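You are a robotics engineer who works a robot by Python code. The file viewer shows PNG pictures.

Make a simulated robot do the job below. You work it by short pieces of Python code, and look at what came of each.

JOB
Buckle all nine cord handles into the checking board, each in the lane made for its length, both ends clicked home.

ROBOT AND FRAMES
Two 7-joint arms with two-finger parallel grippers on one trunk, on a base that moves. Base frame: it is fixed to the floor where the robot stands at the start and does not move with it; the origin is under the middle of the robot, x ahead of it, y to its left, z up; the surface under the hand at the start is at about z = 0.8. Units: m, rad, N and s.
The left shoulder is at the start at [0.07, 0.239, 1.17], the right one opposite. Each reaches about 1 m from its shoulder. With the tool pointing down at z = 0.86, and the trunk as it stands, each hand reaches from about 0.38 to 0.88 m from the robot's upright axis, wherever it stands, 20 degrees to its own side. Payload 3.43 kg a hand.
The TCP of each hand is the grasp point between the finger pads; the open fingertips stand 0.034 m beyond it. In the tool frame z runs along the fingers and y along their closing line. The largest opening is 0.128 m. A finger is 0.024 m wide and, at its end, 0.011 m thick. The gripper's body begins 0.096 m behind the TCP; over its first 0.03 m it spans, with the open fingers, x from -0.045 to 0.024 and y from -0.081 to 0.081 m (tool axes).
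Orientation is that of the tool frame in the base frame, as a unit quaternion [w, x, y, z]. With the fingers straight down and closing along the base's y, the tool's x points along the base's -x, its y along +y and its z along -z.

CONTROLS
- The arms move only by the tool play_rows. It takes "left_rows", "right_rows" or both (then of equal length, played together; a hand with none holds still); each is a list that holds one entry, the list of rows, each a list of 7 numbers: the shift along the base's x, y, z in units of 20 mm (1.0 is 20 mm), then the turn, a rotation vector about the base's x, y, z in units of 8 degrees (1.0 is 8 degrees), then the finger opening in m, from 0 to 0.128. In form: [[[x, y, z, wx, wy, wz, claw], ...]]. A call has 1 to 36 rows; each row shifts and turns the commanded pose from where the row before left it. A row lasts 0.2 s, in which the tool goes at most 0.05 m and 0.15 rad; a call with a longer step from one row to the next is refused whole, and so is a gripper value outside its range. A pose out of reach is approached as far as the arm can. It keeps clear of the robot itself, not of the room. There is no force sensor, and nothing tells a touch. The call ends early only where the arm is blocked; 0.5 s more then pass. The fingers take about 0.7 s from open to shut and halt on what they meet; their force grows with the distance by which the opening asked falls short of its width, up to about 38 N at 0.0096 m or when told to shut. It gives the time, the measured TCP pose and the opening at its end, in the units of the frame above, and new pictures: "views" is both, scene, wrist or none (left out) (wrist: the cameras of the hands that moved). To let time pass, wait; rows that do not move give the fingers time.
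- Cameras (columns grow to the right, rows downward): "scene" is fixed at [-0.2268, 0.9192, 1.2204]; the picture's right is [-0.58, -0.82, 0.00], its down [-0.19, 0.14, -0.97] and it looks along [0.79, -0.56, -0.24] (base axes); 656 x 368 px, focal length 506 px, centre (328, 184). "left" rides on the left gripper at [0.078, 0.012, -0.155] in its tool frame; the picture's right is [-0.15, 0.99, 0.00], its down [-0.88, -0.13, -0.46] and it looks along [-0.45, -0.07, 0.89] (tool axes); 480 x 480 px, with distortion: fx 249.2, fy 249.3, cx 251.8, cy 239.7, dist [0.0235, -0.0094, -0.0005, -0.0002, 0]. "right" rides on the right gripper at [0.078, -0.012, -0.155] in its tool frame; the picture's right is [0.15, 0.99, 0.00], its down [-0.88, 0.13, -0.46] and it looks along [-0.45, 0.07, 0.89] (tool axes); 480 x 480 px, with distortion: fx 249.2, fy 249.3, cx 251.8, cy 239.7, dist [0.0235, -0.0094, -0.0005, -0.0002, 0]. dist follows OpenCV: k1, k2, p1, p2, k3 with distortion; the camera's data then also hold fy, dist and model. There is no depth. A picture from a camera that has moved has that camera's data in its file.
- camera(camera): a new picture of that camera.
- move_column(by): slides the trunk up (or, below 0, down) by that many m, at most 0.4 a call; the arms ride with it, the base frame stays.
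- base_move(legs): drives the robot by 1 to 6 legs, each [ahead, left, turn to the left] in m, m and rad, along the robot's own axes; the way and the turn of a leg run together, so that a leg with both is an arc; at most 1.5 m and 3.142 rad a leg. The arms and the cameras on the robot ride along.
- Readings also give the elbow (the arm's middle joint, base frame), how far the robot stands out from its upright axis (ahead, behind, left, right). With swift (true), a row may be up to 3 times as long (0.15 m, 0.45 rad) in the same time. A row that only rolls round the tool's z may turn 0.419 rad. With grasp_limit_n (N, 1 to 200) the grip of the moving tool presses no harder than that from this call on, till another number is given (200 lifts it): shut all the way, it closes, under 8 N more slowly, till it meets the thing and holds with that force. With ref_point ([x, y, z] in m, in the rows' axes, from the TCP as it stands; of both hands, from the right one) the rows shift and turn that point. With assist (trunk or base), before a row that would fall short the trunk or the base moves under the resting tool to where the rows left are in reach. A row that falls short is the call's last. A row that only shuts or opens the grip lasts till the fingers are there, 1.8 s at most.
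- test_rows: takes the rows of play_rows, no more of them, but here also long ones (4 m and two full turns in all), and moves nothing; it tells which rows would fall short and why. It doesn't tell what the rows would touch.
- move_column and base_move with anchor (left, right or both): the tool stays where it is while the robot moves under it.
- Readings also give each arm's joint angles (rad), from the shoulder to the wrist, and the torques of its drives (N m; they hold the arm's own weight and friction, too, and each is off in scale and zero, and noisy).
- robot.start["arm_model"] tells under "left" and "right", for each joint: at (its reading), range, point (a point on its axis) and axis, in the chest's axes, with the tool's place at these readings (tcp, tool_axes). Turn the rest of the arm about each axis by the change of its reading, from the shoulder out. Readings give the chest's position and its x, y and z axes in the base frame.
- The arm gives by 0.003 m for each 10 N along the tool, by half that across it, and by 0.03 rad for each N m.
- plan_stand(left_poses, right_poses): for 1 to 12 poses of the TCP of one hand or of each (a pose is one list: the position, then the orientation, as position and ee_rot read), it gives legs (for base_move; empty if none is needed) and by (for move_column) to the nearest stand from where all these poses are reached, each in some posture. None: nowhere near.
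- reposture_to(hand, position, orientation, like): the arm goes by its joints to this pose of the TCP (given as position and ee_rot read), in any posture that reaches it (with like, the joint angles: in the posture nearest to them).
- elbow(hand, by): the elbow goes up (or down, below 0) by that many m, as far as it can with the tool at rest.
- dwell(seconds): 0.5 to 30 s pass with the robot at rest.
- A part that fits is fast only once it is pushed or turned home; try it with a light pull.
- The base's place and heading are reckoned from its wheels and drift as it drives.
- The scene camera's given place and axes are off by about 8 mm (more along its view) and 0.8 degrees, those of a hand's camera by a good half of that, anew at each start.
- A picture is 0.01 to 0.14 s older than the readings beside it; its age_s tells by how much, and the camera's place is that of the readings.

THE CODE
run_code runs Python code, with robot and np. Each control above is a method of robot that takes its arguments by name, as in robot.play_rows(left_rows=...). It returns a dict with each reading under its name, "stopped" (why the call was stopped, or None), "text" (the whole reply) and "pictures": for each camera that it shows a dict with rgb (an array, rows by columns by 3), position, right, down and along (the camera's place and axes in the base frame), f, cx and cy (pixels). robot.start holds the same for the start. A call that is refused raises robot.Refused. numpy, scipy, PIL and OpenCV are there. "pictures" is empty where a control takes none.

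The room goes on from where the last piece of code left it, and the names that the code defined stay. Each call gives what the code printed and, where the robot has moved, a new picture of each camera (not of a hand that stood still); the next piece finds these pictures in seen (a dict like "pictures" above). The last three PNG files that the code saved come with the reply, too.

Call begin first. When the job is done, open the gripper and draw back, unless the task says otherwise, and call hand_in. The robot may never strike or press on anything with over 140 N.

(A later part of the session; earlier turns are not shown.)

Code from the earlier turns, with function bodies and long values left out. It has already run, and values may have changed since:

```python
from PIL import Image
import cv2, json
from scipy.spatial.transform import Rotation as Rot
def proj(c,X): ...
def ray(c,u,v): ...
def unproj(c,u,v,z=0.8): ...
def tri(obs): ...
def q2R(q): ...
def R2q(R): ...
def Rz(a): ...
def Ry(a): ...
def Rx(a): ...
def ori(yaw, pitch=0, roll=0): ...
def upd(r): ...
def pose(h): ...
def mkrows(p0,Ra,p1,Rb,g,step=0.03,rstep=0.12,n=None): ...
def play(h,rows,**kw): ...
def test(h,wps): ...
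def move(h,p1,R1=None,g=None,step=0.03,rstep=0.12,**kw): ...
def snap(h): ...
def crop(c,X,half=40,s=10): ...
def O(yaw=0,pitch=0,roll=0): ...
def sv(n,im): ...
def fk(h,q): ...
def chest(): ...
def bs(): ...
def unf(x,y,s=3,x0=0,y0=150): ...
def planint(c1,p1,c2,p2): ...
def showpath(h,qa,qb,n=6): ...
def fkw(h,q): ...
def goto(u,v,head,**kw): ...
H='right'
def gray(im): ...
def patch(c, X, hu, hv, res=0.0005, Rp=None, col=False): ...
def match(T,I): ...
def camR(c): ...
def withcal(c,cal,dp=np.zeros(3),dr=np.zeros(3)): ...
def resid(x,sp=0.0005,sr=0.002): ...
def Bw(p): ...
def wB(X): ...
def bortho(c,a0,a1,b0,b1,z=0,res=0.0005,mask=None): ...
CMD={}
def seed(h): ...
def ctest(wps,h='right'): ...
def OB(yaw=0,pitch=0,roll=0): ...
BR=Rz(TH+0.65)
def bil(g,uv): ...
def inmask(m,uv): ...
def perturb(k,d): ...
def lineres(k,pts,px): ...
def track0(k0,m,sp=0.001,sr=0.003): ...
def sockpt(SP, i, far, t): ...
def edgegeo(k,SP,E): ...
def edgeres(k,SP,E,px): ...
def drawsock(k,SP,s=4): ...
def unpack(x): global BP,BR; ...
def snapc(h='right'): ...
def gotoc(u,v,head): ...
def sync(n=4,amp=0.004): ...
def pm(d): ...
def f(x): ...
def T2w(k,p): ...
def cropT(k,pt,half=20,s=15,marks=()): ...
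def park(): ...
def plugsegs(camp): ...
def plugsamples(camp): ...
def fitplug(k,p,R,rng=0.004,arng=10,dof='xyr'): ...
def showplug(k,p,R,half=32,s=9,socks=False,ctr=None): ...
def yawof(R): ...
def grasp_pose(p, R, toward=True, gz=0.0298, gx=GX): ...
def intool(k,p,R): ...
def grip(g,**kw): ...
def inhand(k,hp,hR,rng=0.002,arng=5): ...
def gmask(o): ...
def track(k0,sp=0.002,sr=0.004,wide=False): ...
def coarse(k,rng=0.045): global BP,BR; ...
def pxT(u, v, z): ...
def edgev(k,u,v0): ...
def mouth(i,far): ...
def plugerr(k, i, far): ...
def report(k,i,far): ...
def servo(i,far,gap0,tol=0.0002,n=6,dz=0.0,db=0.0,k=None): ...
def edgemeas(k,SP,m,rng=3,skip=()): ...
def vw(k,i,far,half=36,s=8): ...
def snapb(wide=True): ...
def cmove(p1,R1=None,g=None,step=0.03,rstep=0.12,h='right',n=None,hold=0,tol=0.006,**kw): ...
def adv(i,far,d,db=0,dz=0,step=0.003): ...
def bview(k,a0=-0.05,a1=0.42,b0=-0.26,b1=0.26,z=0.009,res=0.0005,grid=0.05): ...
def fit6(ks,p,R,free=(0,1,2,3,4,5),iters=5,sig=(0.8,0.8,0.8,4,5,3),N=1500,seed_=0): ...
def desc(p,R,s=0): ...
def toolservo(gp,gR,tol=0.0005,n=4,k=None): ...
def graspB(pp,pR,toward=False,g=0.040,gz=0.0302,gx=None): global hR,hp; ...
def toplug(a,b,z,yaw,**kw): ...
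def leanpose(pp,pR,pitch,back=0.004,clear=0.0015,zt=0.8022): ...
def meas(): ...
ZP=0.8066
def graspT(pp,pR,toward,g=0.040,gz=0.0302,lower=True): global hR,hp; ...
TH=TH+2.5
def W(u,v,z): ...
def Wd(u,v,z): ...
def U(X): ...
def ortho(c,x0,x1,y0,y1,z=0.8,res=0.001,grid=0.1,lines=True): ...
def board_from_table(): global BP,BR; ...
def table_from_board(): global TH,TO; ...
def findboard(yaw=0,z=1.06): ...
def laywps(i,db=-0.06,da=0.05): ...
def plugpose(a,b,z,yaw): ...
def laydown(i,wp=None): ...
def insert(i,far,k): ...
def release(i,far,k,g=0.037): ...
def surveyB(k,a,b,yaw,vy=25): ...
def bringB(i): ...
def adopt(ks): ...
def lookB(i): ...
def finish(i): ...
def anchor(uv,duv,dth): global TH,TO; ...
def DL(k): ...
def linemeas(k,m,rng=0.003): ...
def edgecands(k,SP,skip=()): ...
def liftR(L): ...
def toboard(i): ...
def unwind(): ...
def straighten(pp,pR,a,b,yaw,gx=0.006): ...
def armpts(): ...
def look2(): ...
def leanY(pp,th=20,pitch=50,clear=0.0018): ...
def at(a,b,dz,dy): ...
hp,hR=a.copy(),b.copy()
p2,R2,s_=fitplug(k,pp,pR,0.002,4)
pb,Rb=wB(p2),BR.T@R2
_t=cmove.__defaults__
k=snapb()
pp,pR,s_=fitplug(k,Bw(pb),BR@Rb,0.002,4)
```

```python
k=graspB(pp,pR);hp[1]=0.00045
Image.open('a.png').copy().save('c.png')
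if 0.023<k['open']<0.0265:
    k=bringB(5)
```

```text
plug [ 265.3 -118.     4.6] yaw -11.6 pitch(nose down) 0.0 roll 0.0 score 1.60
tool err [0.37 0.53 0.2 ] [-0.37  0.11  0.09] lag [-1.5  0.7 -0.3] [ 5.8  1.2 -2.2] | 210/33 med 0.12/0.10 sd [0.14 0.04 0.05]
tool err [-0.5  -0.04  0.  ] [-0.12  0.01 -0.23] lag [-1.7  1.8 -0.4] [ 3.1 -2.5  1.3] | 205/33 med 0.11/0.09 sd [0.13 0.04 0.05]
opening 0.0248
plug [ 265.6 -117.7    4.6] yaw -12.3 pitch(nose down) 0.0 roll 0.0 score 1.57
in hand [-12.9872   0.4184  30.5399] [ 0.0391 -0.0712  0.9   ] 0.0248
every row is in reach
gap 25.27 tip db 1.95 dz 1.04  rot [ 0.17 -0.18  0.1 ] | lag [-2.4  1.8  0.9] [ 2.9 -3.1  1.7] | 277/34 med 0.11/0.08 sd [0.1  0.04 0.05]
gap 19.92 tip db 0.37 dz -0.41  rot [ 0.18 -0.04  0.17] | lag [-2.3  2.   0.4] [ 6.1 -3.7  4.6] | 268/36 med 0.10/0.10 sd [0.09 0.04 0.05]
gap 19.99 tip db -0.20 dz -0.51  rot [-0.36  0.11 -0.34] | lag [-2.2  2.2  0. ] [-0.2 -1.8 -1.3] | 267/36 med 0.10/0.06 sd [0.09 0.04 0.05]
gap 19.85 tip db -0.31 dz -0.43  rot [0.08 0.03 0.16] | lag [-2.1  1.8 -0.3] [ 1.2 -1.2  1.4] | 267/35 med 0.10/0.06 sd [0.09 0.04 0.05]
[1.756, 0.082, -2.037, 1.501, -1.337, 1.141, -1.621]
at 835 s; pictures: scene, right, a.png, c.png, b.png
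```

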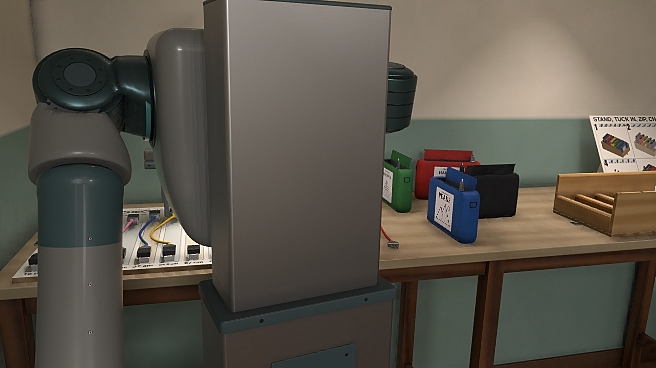

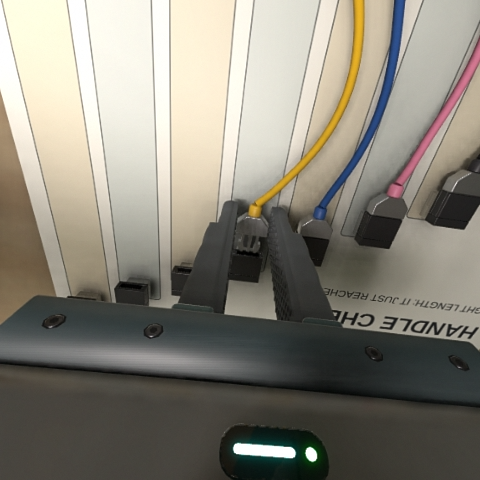

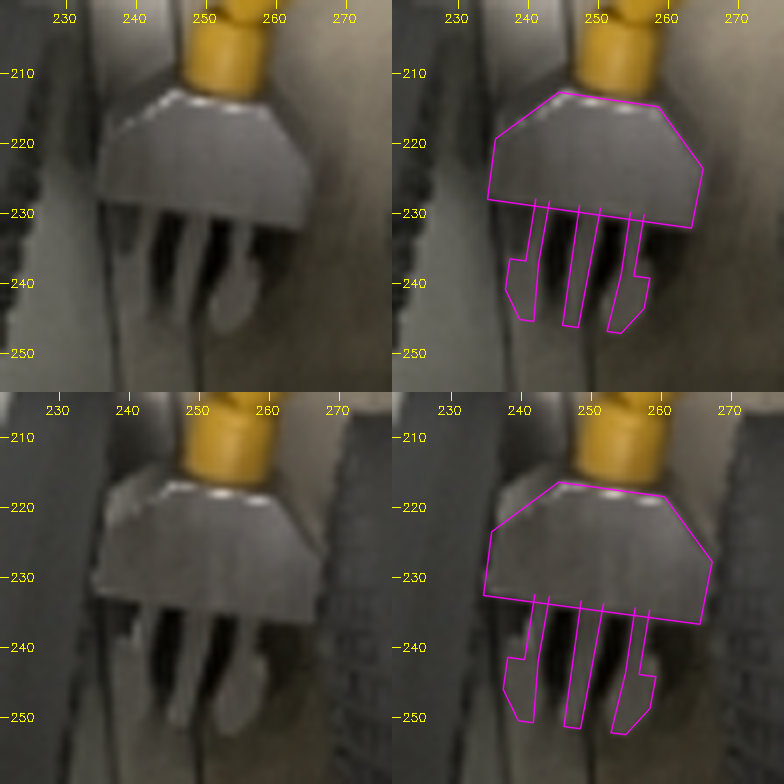

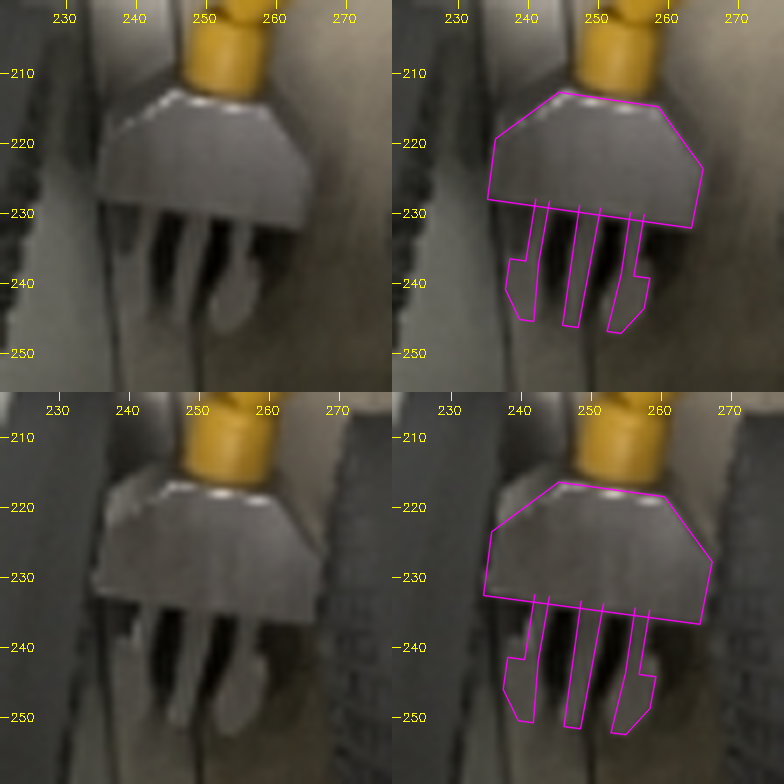

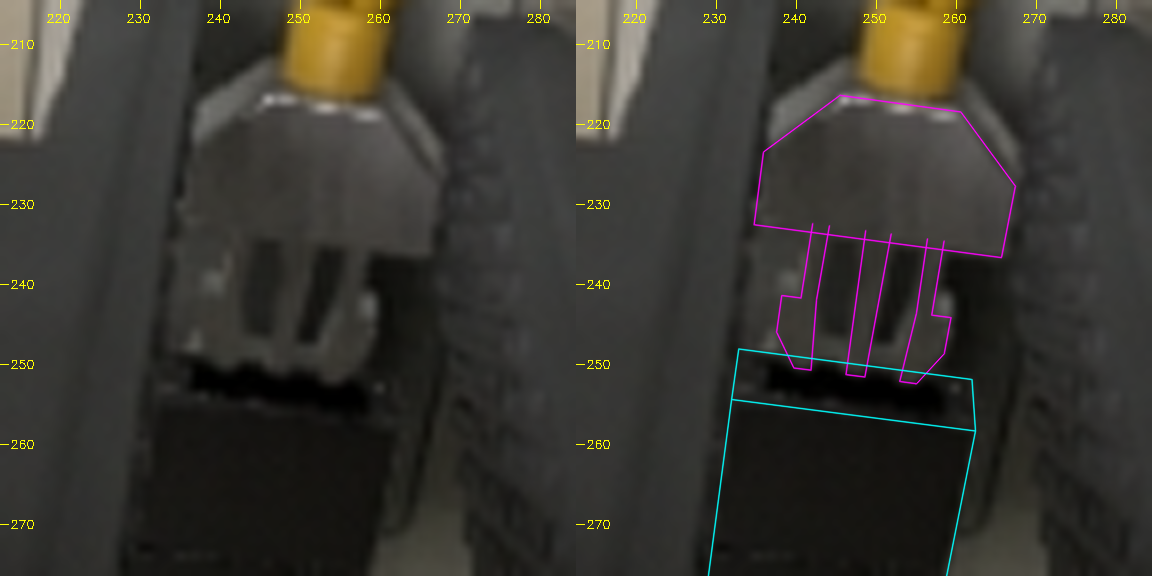

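```python
k,ok=insert(5,1,k)
if ok:
    release(5,1,k);finish(5)
```

```text
gap 14.98 tip db 0.09 dz -0.47  rot [0.08 0.04 0.18] | lag [-2.2  2.2 -0.4] [ 1.2 -1.1  1.9] | 259/38 med 0.09/0.08 sd [0.09 0.04 0.05]
   torq [30.41, 0.39, 9.26, -3.35, -0.16, -0.11, 0.08] 0.0248
gap 11.84 tip db 0.71 dz -0.58  rot [0.03 0.33 0.22] | lag [-3.9  2.8 -0.3] [0.4 3.9 2.6] | 259/40 med 0.11/0.07 sd [0.09 0.04 0.05]
   torq [30.34, 2.04, 9.45, -6.64, -1.08, -0.13, -0.05] 0.0248
gap 6.13 tip db 0.61 dz -0.58  rot [0.03 0.57 0.28] | lag [-5.1  2.6 -0.2] [0.4 8.2 3.7] | 247/42 med 0.10/0.07 sd [0.08 0.04 0.05]
   torq [32.37, 2.65, 8.63, -7.52, -1.98, -0.38, -0.13] 0.0248
gap 4.74 tip db 0.63 dz -0.62  rot [-0.1   0.94  0.24] | lag [-8.5  2.8 -0. ] [-1.9 14.5  2.8] | 248/42 med 0.10/0.07 sd [0.08 0.04 0.05]
   torq [33.7, 4.06, 7.95, -9.81, -3.49, -1.07, -0.09] 0.0248
gap 0.41 tip db 0.50 dz -0.71  rot [-0.07  1.02  0.36] | lag [-8.1  2.6 -0.1] [-1.4 15.9  4.9] | 239/49 med 0.09/0.09 sd [0.08 0.04 0.05]
   torq [34.12, 5.36, 8.22, -9.76, -3.32, -1.08, -0.04] 0.0248
gap 0.32 tip db 0.44 dz -0.82  rot [-0.11  1.34  0.23] | lag [-10.8   2.6  -0. ] [-2.1 21.6  2.8] | 236/48 med 0.09/0.07 sd [0.08 0.04 0.05]
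   torq [36.03, 6.4, 8.1, -12.48, -4.73, -1.45, -0.16] 0.0248
gap 0.27 tip db 0.45 dz -0.58  rot [ 0.17 -0.36  0.24] | lag [ 2.6  2.4 -0.7] [ 2.8 -8.1  2.9] | 231/49 med 0.09/0.08 sd [0.08 0.04 0.05]
   torq [29.87, -1.36, 10.75, -0.73, 1.56, 0.39, 0.09] 0.0248
pull test True gap change -0.05546761257474442 lag -4.64519843026533
board [0.5118 0.8889 0.8139] 0.4207826837955828
at 846 s; pictures: scene, right, a.png, b.png
```

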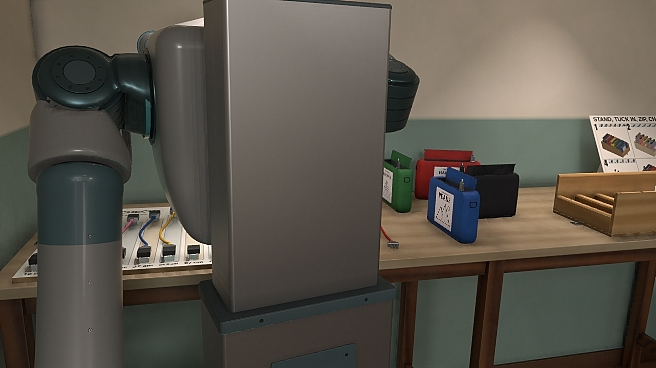

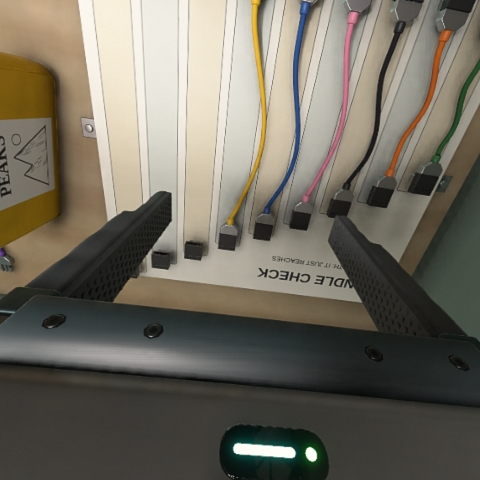

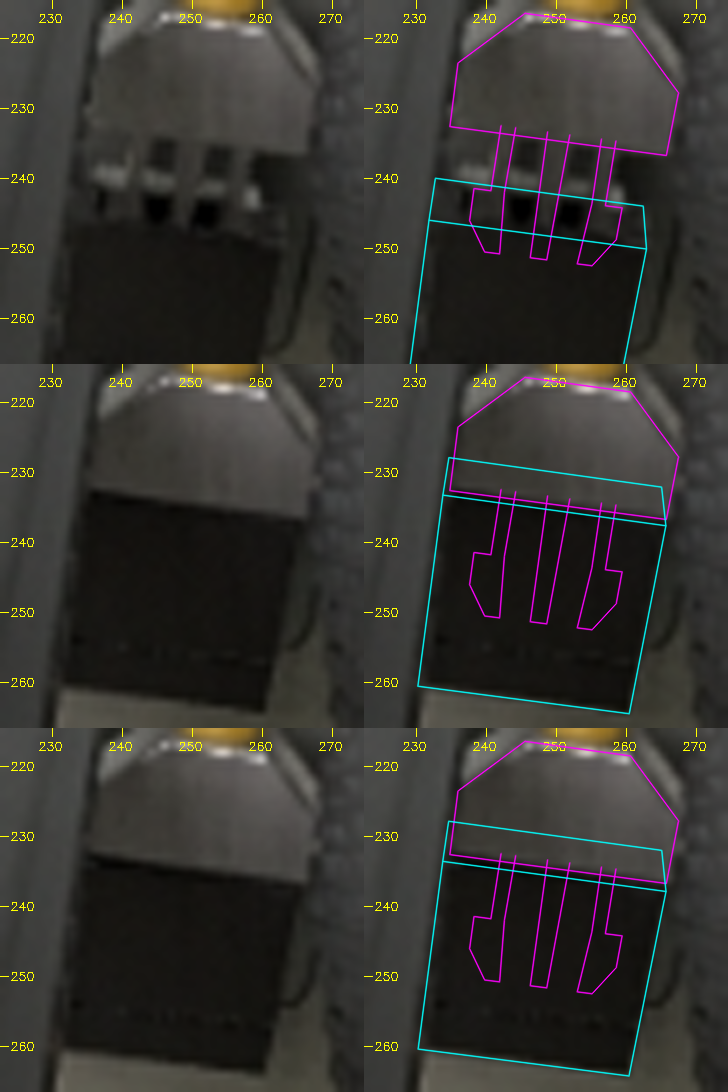

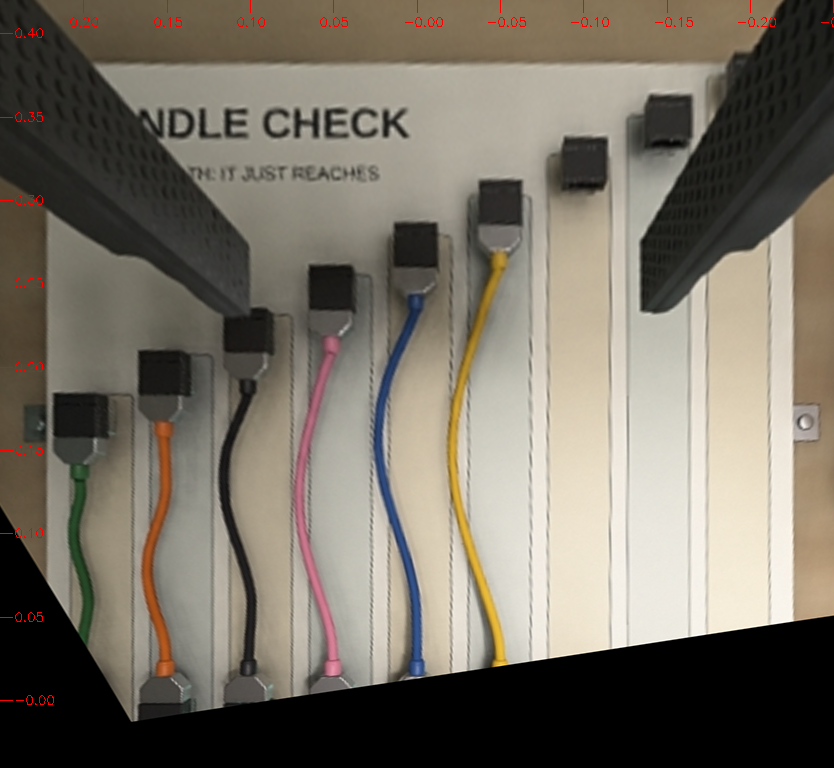

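```python
cmove(W(0.68,0.72,1.13),O(0),g=0.06,hold=1)
gotoc(0.085,0.64,5);print(bs())
print(U(CMD[H][0]),ctest([(W(0.62,0.44,1.13),O(0))]))
```

```text
base u,v,head [0.0795 0.6382] 4.711247261743457 out [0.543, 0.299, 0.326, 0.455] elbows [-0.1038  0.8973  0.8094] [0.5154 0.2955 1.3984]
base u,v,head [0.0795 0.6381] 4.711247261743457 out [0.542, 0.299, 0.326, 0.456] elbows [-0.1022  0.8981  0.8108] [0.5157 0.2915 1.4015]
None
[0.5806 0.6215 1.13  ] every row is in reach
at 851 s; pictures: scene, right, left
```

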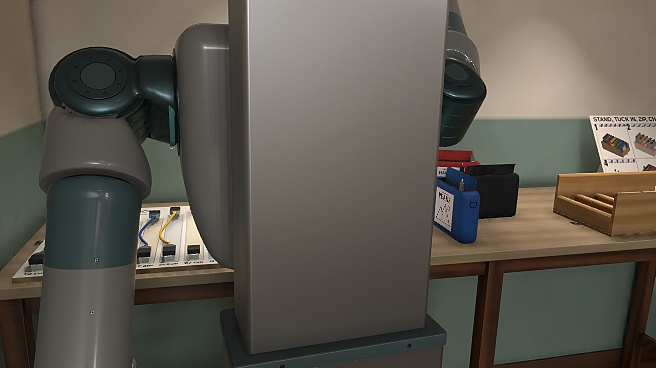

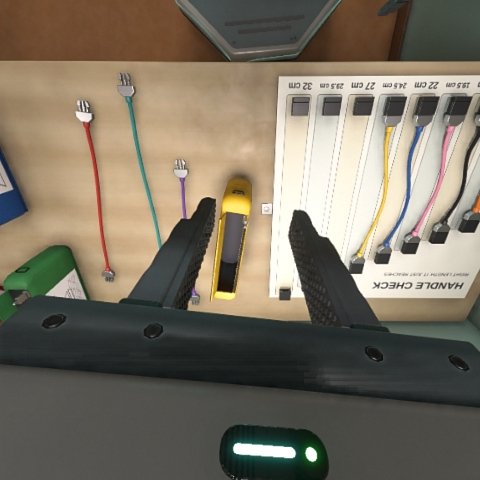

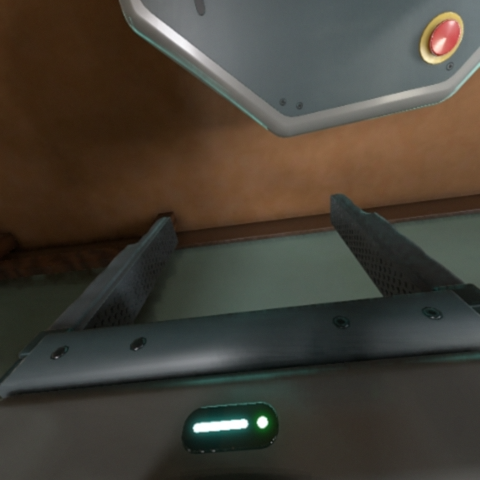

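```python
cmove(W(0.63,0.72,1.10),O(0),g=0.128,hold=2);k=findboard();sv('a',bview(k,-0.04,0.42,-0.25,0.25,z=0.016,res=0.0008,grid=0.05))
KB=[]
for u,v,z,pit in((0.62,0.58,1.13,0),(0.62,0.42,1.13,0),(0.54,0.48,1.02,35)):
    cmove(W(u,v,z),O(0,pit),hold=2);KB.append(snapc())
sv('b',np.hstack([q['rgb'] for q in KB]))
sv('c',ortho(KB[1],0.42,0.98,0.25,0.70,ZP+0.004,0.0006,0.05,False))
```

```text
coarse (np.float64(-120.98067565966143), array([0.0025, 0.001 , 0.    ]), np.float64(0.5))
lag [ 3.6 -1.5  0. ] [ 2.  -1.7 -0.2] | 470/172 med 0.09/0.14 sd [0.35 0.23 0.23]
board [0.5098 0.8959 0.813 ] 1.1622680474948517
lag [0. 0. 0.] [ 1.9 -1.7  0. ] | 470/172 med 0.09/0.13 sd [0.34 0.22 0.23]
board [0.5098 0.8958 0.813 ] 1.1621140156373784
base u,v,head [0.0785 0.6395] 4.1991332461060775 out [0.599, 0.299, 0.327, 0.355] elbows [-0.101   0.9012  0.8108] [0.5482 0.388  1.3706]
track err [ 0.0171 -0.0229  0.0309] [ 2.8173  8.861  -0.1162] None time_s: 856.8
left_position: [0.4957, 0.8365, 0.4839]
left_ee_rot: [0.032, -0.599, 0.799, 0.025]
left_opening: 0.1281
left_joint angles: [-0.649, 0.073, 0.024, 2.047, -0.007, -1.395, 1.536]
left_joint torques: [-6.64, -0.43, 0.6, 5.01, -0.05, -0.21, -0.16]
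left_elbow: [0.1746, 0.8931, 0.8101]
right_position: [0.6795, 0.28, 1.0509]
right_ee_rot: [0.22, 0.147, 0.964, -0.033]
right_opening: 0.1283
right_joint angles: [2.175, 0.826, -1.925, 2.515, -1.7, 1.379, -1.384]
right_joint torques: [17.76, -5.69, 7.87, -3.41, -0.52, -0.07, 0.11]
right_elbow: [0.4809, -0.0054, 1.3371]
right hand out of reach, approached as far as the arm can: row 5 (row 5: joint 4 at its end (1 is at the shoulder); short by 0.015 m and 0.07 rad)
right joints allow a turn about the tool's z of: [4.363, -1.571]
trunk travel left (down, up): [-0.648, 0.292]
robot x, y, heading: [0.2687, 0.5918, -0.227]
stands out: [0.498, 0.299, 0.326, 0.613]
chest position: [0.2713, 0.5904, 1.1695]
chest axes: [[0.9751, -0.2217, -0.0015], [0.2217, 0.9751, 0.0007], [0.0013, -0.001, 1.0]]
Traceback (most recent call last):
  File "code100", line 4, in <module>
    cmove(W(u,v,z),O(0,pit),hold=2);KB.append(snapc())
    ~~~~~^^^^^^^^^^^^^^^^^^^^^^^^^^
  File "code44", line 14, in cmove
    raise RuntimeError('move fell short (CMD not reseeded)')
RuntimeError: move fell short (CMD not reseeded)
at 857 s; pictures: scene, right, a.png
```

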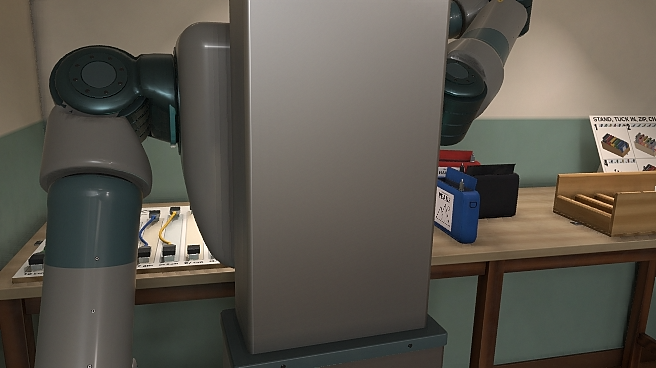

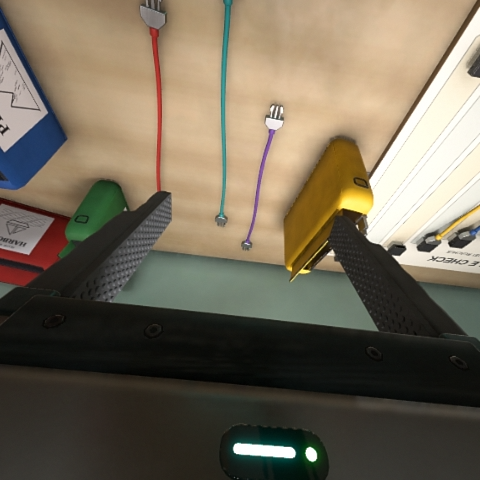

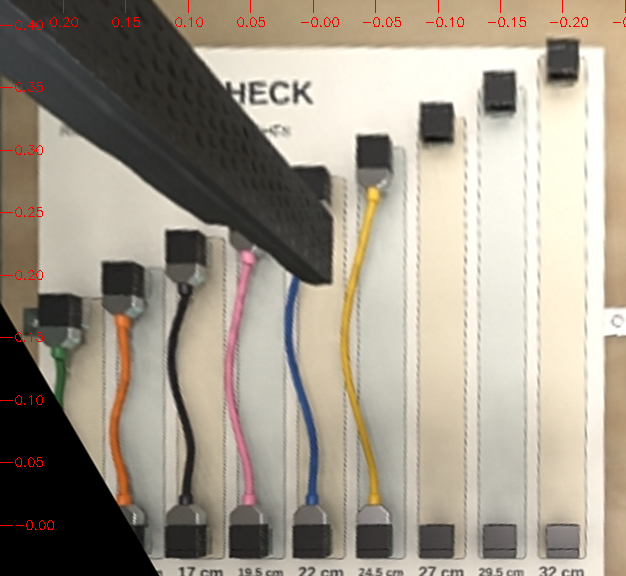

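```python
KB.append(snapc());CMD[H]=[pose(H)[0].copy(),pose(H)[1].copy()]
cmove(W(0.60,0.44,1.10),O(0),hold=2,tol=0.05);sync(2);cmove(W(0.60,0.44,1.10),O(0),hold=2);KB.append(snapc())
print(U(pose(H)[0]))
def ann(k,x0,y0,x1,y1,s):
    im=cv2.resize(k['rgb'][y0:y1,x0:x1],None,fx=s,fy=s,interpolation=cv2.INTER_CUBIC)
    for x in range((x0+19)//20*20,x1,20):cv2.putText(im,str(x),(int((x-x0+.5)*s)-10,12),0,0.4,(0,255,255),1);cv2.line(im,(int((x-x0+.5)*s),14),(int((x-x0+.5)*s),22),(0,255,255),1)
    for y in range((y0+19)//20*20,y1,20):cv2.putText(im,str(y),(10,int((y-y0+.5)*s)+4),0,0.4,(0,255,255),1);cv2.line(im,(0,int((y-y0+.5)*s)),(8,int((y-y0+.5)*s)),(0,255,255),1)
    return im
sv('b',np.hstack([q['rgb'] for q in (KB[0],KB[1],KB[3])]))
sv('c',ortho(KB[1],0.42,0.98,0.25,0.70,ZP+0.004,0.0006,0.05,False))
```

```text
sync [-0.1416  1.5337 -0.2077  4.4205  3.0672  4.5865] tcp-cam [ 0.506  -0.5297  0.5154  0.2669  0.5799  1.1856]
[0.6009 0.4389 1.0999]
at 861 s; pictures: scene, right, b.png, c.png
```

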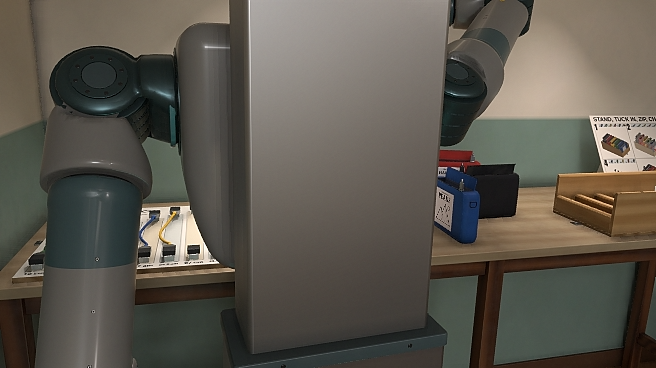

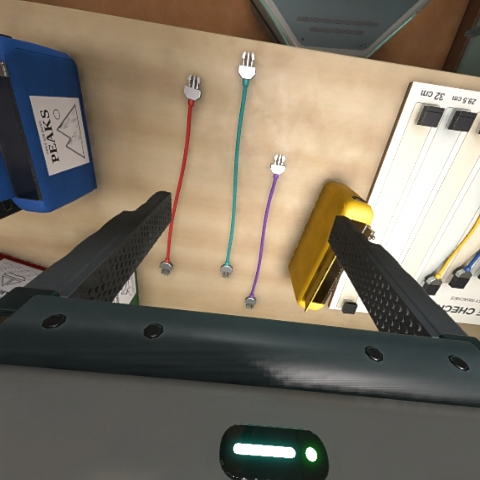

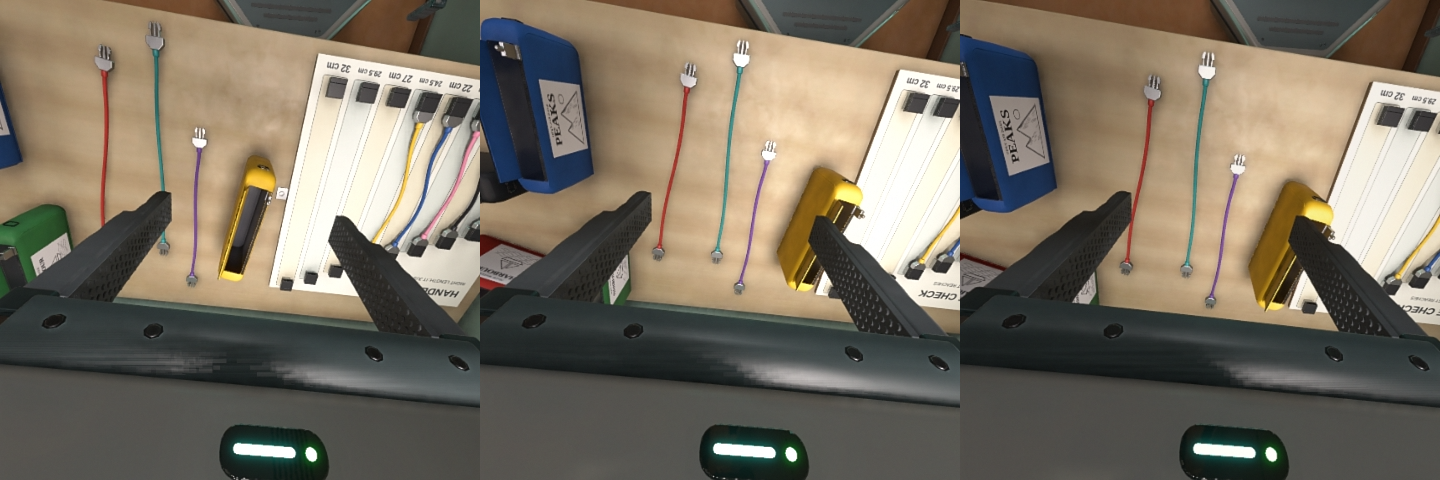

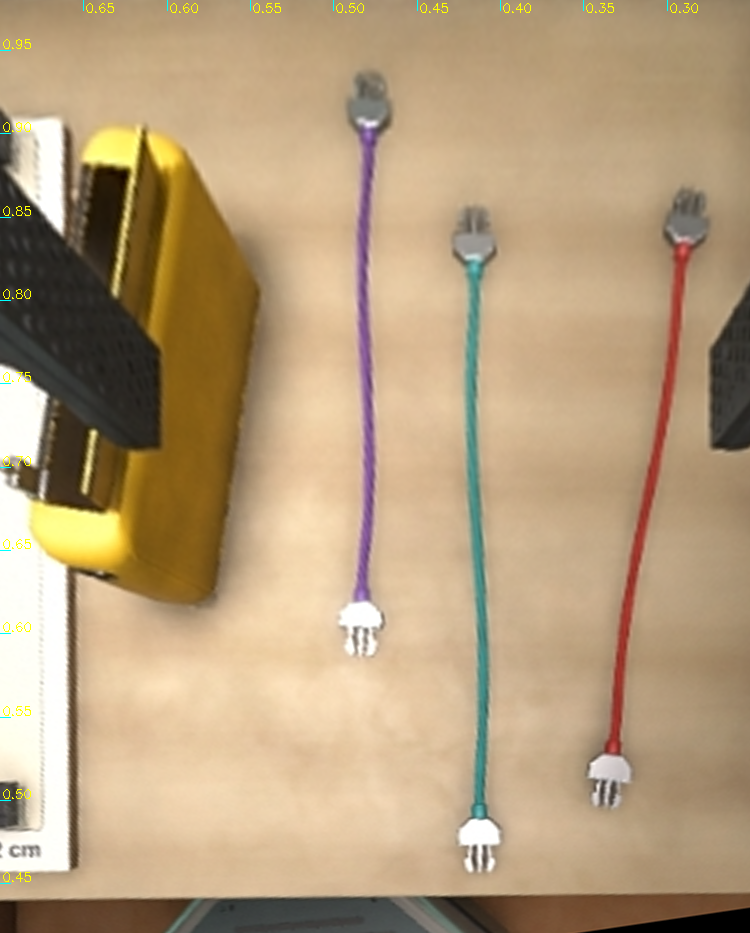

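```python
cmove(W(0.62,0.47,1.13),O(0),g=0.03,hold=2);KB.append(snapc())
cmove(W(0.66,0.68,1.13),O(0),g=0.128,hold=2);KB.append(snapc())
sv('a',np.hstack([ann(KB[0],205,140,295,300,5),ann(KB[1],290,150,400,310,5)]))
sv('b',np.hstack([ann(KB[4],260,140,370,310,5),ann(KB[5],100,100,230,270,5)]))
sv('c',ann(KB[2],270,120,390,300,5))
```

```text
at 865 s; pictures: scene, right, a.png, b.png, c.png
```

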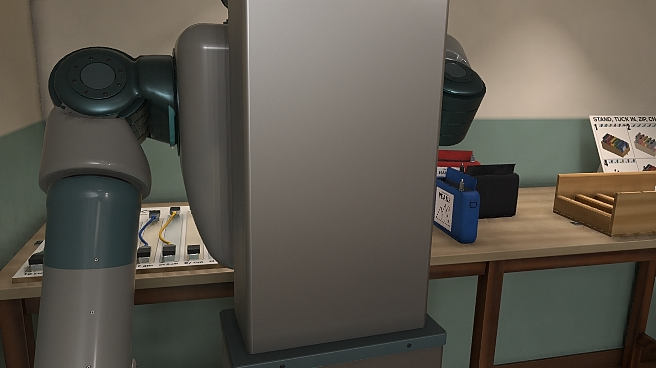

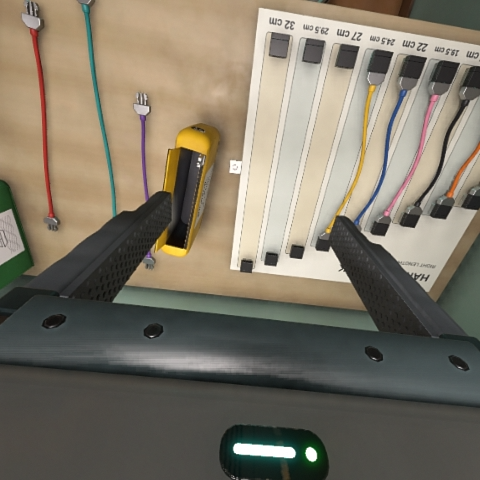

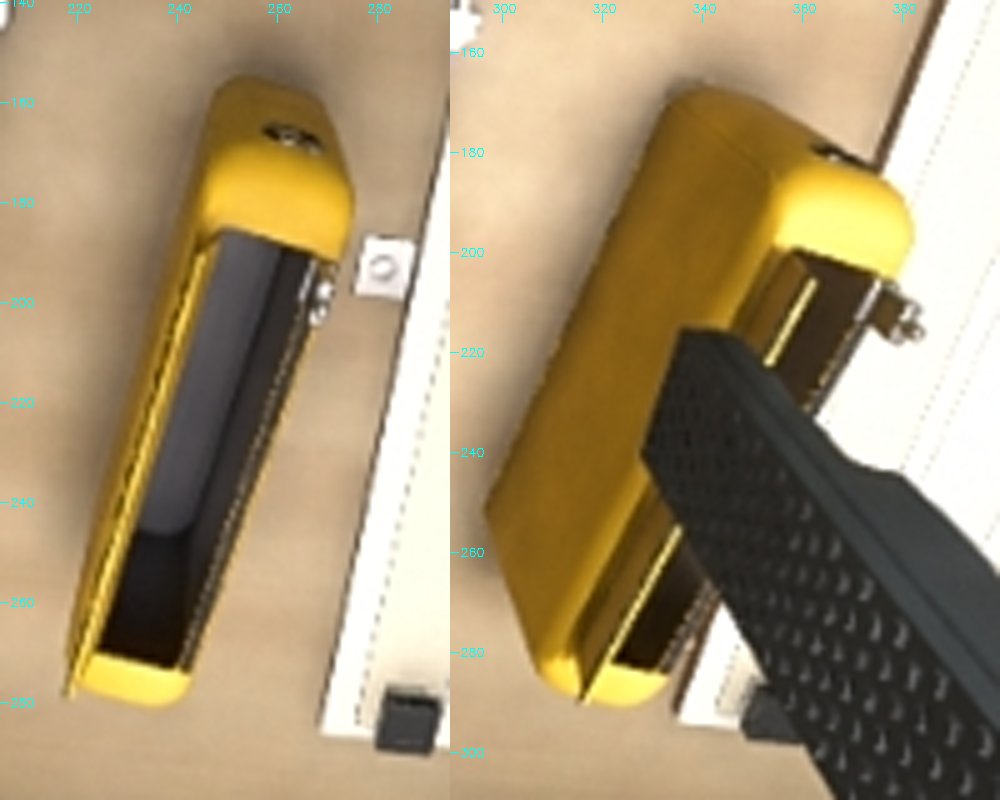

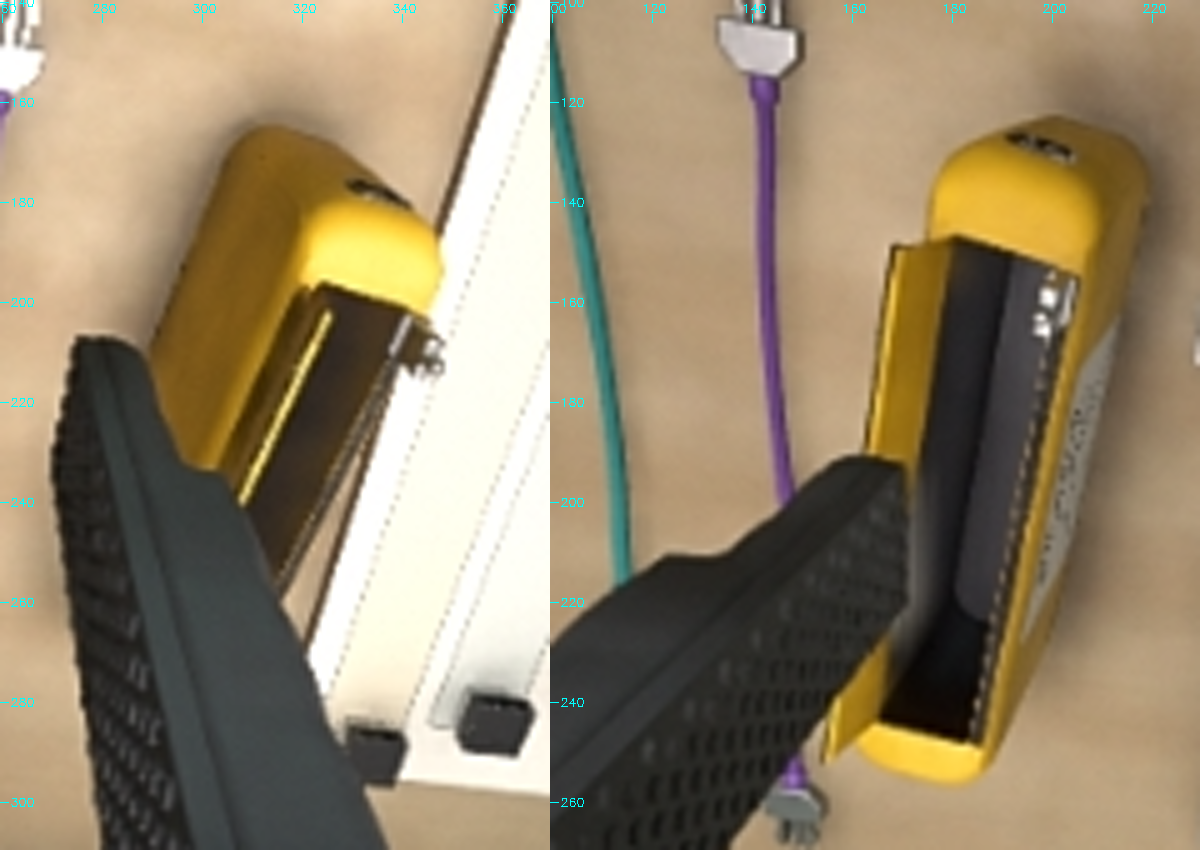

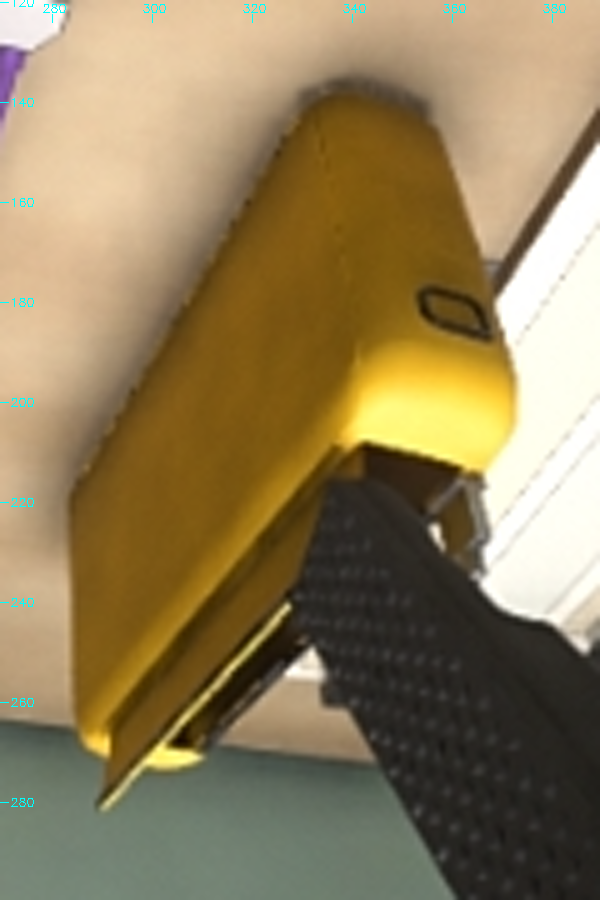

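```python
from scipy.optimize import least_squares
def tri2(obs):
    r=least_squares(lambda X:np.concatenate([proj(KB[j],X[None])[0]-uv for j,uv in obs]),W(0.7,0.58,0.92));return U(r.x),np.abs(r.fun).max()
print('flap near',tri2([(0,(244.5,190.5)),(1,(362,205.5)),(4,(325,202)),(5,(168,149))]))
print('flap far',tri2([(0,(217.5,278.5)),(1,(316,290)),(5,(154.5,251.5)),(2,(290,281))]))
print('opening near right',tri2([(0,(248.5,185.5)),(1,(358,199)),(4,(324,196)),(5,(180,147)),(2,(342,208))]))
print('opening near left',tri2([(0,(267.5,191.5)),(1,(376,205.5)),(4,(341,202.5)),(5,(204,155))]))
print('opening far left',tri2([(0,(241.5,273.5)),(1,(332,283.5)),(5,(184,247.5))]))
print('pull top',tri2([(0,(269,200)),(1,(382,215)),(4,(346,210)),(5,(198.5,162))]))
print(U(Bw([0,-0.2,0])),U(Bw([0.3577,-0.2,0])))
```

```text
flap near (array([0.6414, 0.5731, 0.957 ]), np.float64(0.8473695065007121))
flap far (array([0.7917, 0.5501, 0.958 ]), np.float64(0.9770129337654225))
opening near right (array([0.6418, 0.5794, 0.9279]), np.float64(1.1551250299260971))
opening near left (array([0.6488, 0.6099, 0.9224]), np.float64(1.9228768748596963))
opening far left (array([0.7968, 0.5872, 0.9283]), np.float64(0.5242940575795956))
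pull top (array([0.6525, 0.6091, 0.9494]), np.float64(1.8316668044214168))
[0.5133 0.6934 0.813 ] [0.8709 0.6975 0.813 ]
at 865 s; pictures: none, as the robot has not moved
```

```python
gotoc(0.135,0.66,8)
cmove(W(0.64,0.72,1.10),O(0),g=0.128,hold=2);sync(2);k=findboard();i0=bview(k,-0.04,0.42,-0.25,0.25,z=0.016,res=0.001,grid=0.05)
t=ctest([(W(0.63,0.47,1.10),O(0)),(W(0.617,0.483,0.837),O(0)),(W(0.60,0.483,1.24),O(0)),(W(0.55,0.49,1.24),O(0)),(W(0.55,0.72,1.24),O(0)),(W(0.75,0.74,1.2),O(0))]);print(t)
cmove(W(0.63,0.47,1.10),O(0),g=0.06,hold=1);cmove(W(0.617,0.478,1.0),O(0),g=0.05,hold=2);k=snapc()
pp,pR,s_=fitplug(k,W(0.604,0.483,ZP),Rz(TH+180),0.008,10);print(U(pp),yawof(pR)-TH,s_)
sv('a',i0);sv('b',showplug(k,pp,pR,28,8))
```

```text
base u,v,head [0.136  0.6608] 8.324429371048005 out [0.627, 0.299, 0.326, 0.387] elbows [-0.0692  0.9054  0.8105] [0.6124 0.413  1.3781]
sync [ 0.7721  0.6994 -2.5001 -3.7234 -4.8662  0.0898] tcp-cam [-0.1872  1.3619  0.0001  0.0198  0.7438  2.2673]
coarse (np.float64(-132.3580516612336), array([ 0.001 , -0.0035,  0.    ]), np.float64(0.5))
lag [ 2.1 -3.8  0.6] [-0.3 -2.   9.9] | 476/173 med 0.09/0.13 sd [0.34 0.22 0.22]
board [0.5116 0.895  0.8124] 0.5817666308069036
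lag [ 0. -0. -0.] [-0.2 -1.9  0. ] | 477/175 med 0.09/0.13 sd [0.34 0.22 0.22]
board [0.5116 0.895  0.8125] 0.5795852614204122
base u,v,head [0.1357 0.6588] 8.394844109627591 out [0.555, 0.299, 0.326, 0.406] elbows [-0.0664  0.9047  0.8112] [0.6053 0.3876 1.3891]
every row is in reach
[0.6036 0.4832 0.8066] 179.67999999999995 2.3949428569269546
at 874 s; pictures: scene, right, left, a.png, b.png
```

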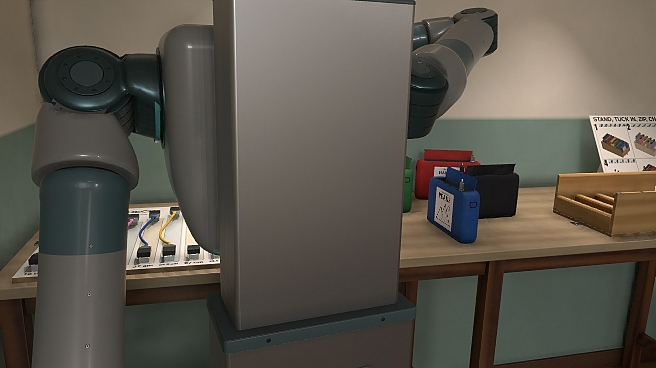

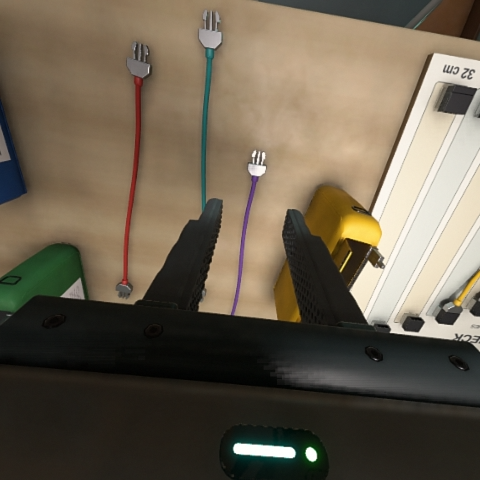

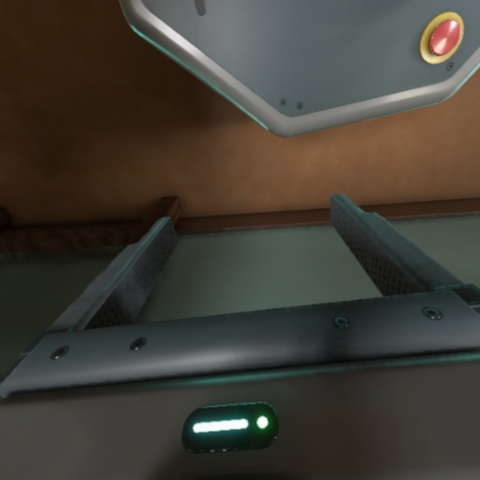

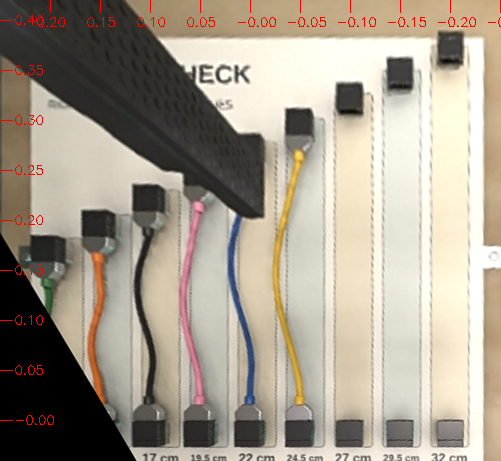

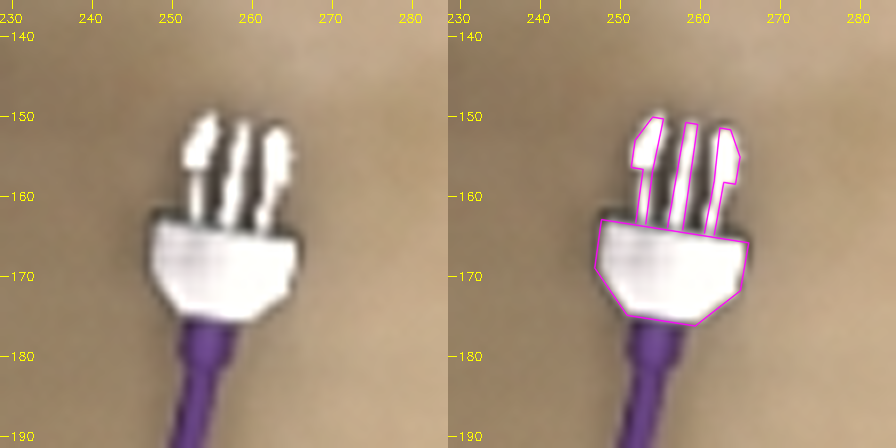

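```python
k=graspT(pp,pR,True);hp[1]=0.00045;print(hp,k['open'])
```

```text
before [11.9787  0.5977 30.0718] off [-1.1095 -0.5399  1.6707] [0.8668 0.574  0.8695]
again [11.8937  0.634  30.0859]
opening 0.0249
in hand [12.6348  0.5467 30.0634] len check at [0.6048 0.4841 0.8066]
[0.0126 0.0004 0.0301] 0.0249
at 882 s; pictures: scene, right, a.png
```

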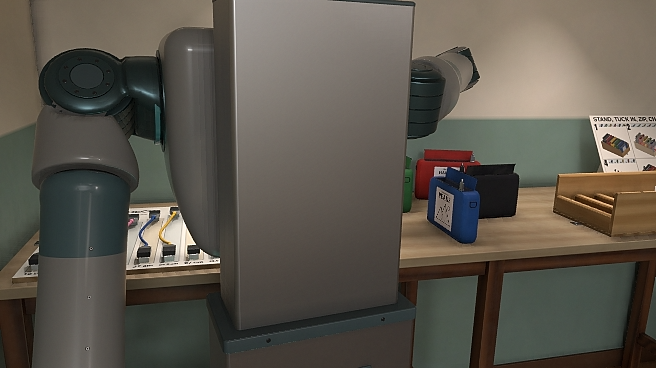

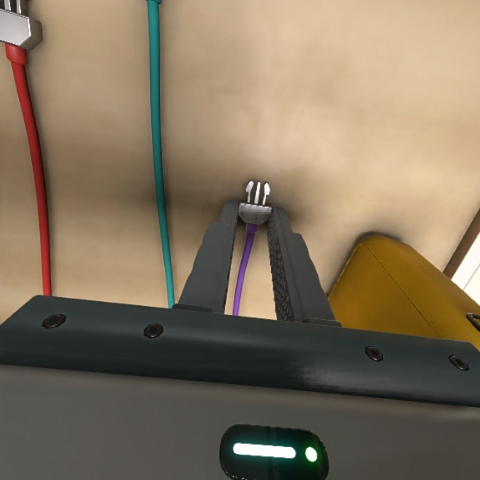

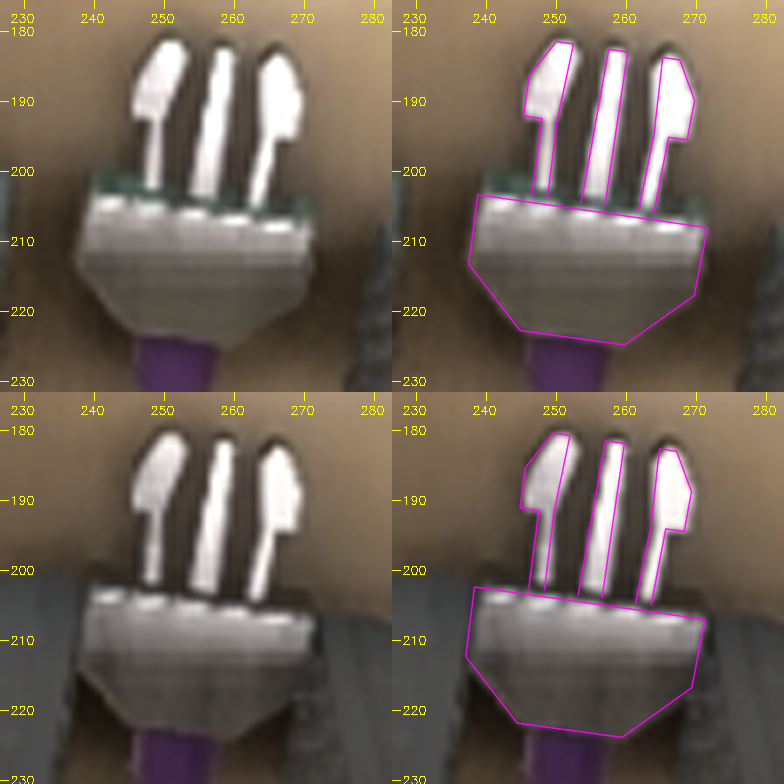

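```python
p=U(CMD[H][0])
cmove(W(p[0],p[1]-0.004,0.98),step=0.012);cmove(W(0.60,0.48,1.12),step=0.01);cmove(W(0.55,0.49,1.22),O(0),step=0.008,hold=5);i1=snapc()['rgb']
cmove(W(0.55,0.74,1.22),O(0),step=0.012,hold=2);i2=snapc()['rgb']
cmove(W(0.68,0.75,1.20),O(0),step=0.012,hold=3)
k=snapb();print(k['info']);adopt([k])
a,b,im=inhand(k,hp,hR);print(a*1e3,hp*1e3,np.degrees(Rot.from_matrix(b@hR.T).as_rotvec()))
sv('a',im);sv('b',np.hstack([i1,i2]))
```

```text
lag [-1.7  2.1  0.5] [-1.9 -3.   0.9] | 448/177 med 0.11/0.09 sd [0.58 0.39 0.28]
board [0.5129 0.8915 0.8119] 0.5997797396323357
[12.7648  0.4    30.0634] [12.6348  0.45   30.0634] [-0.   -0.    0.32]
at 904 s; pictures: scene, right, a.png, b.png
```

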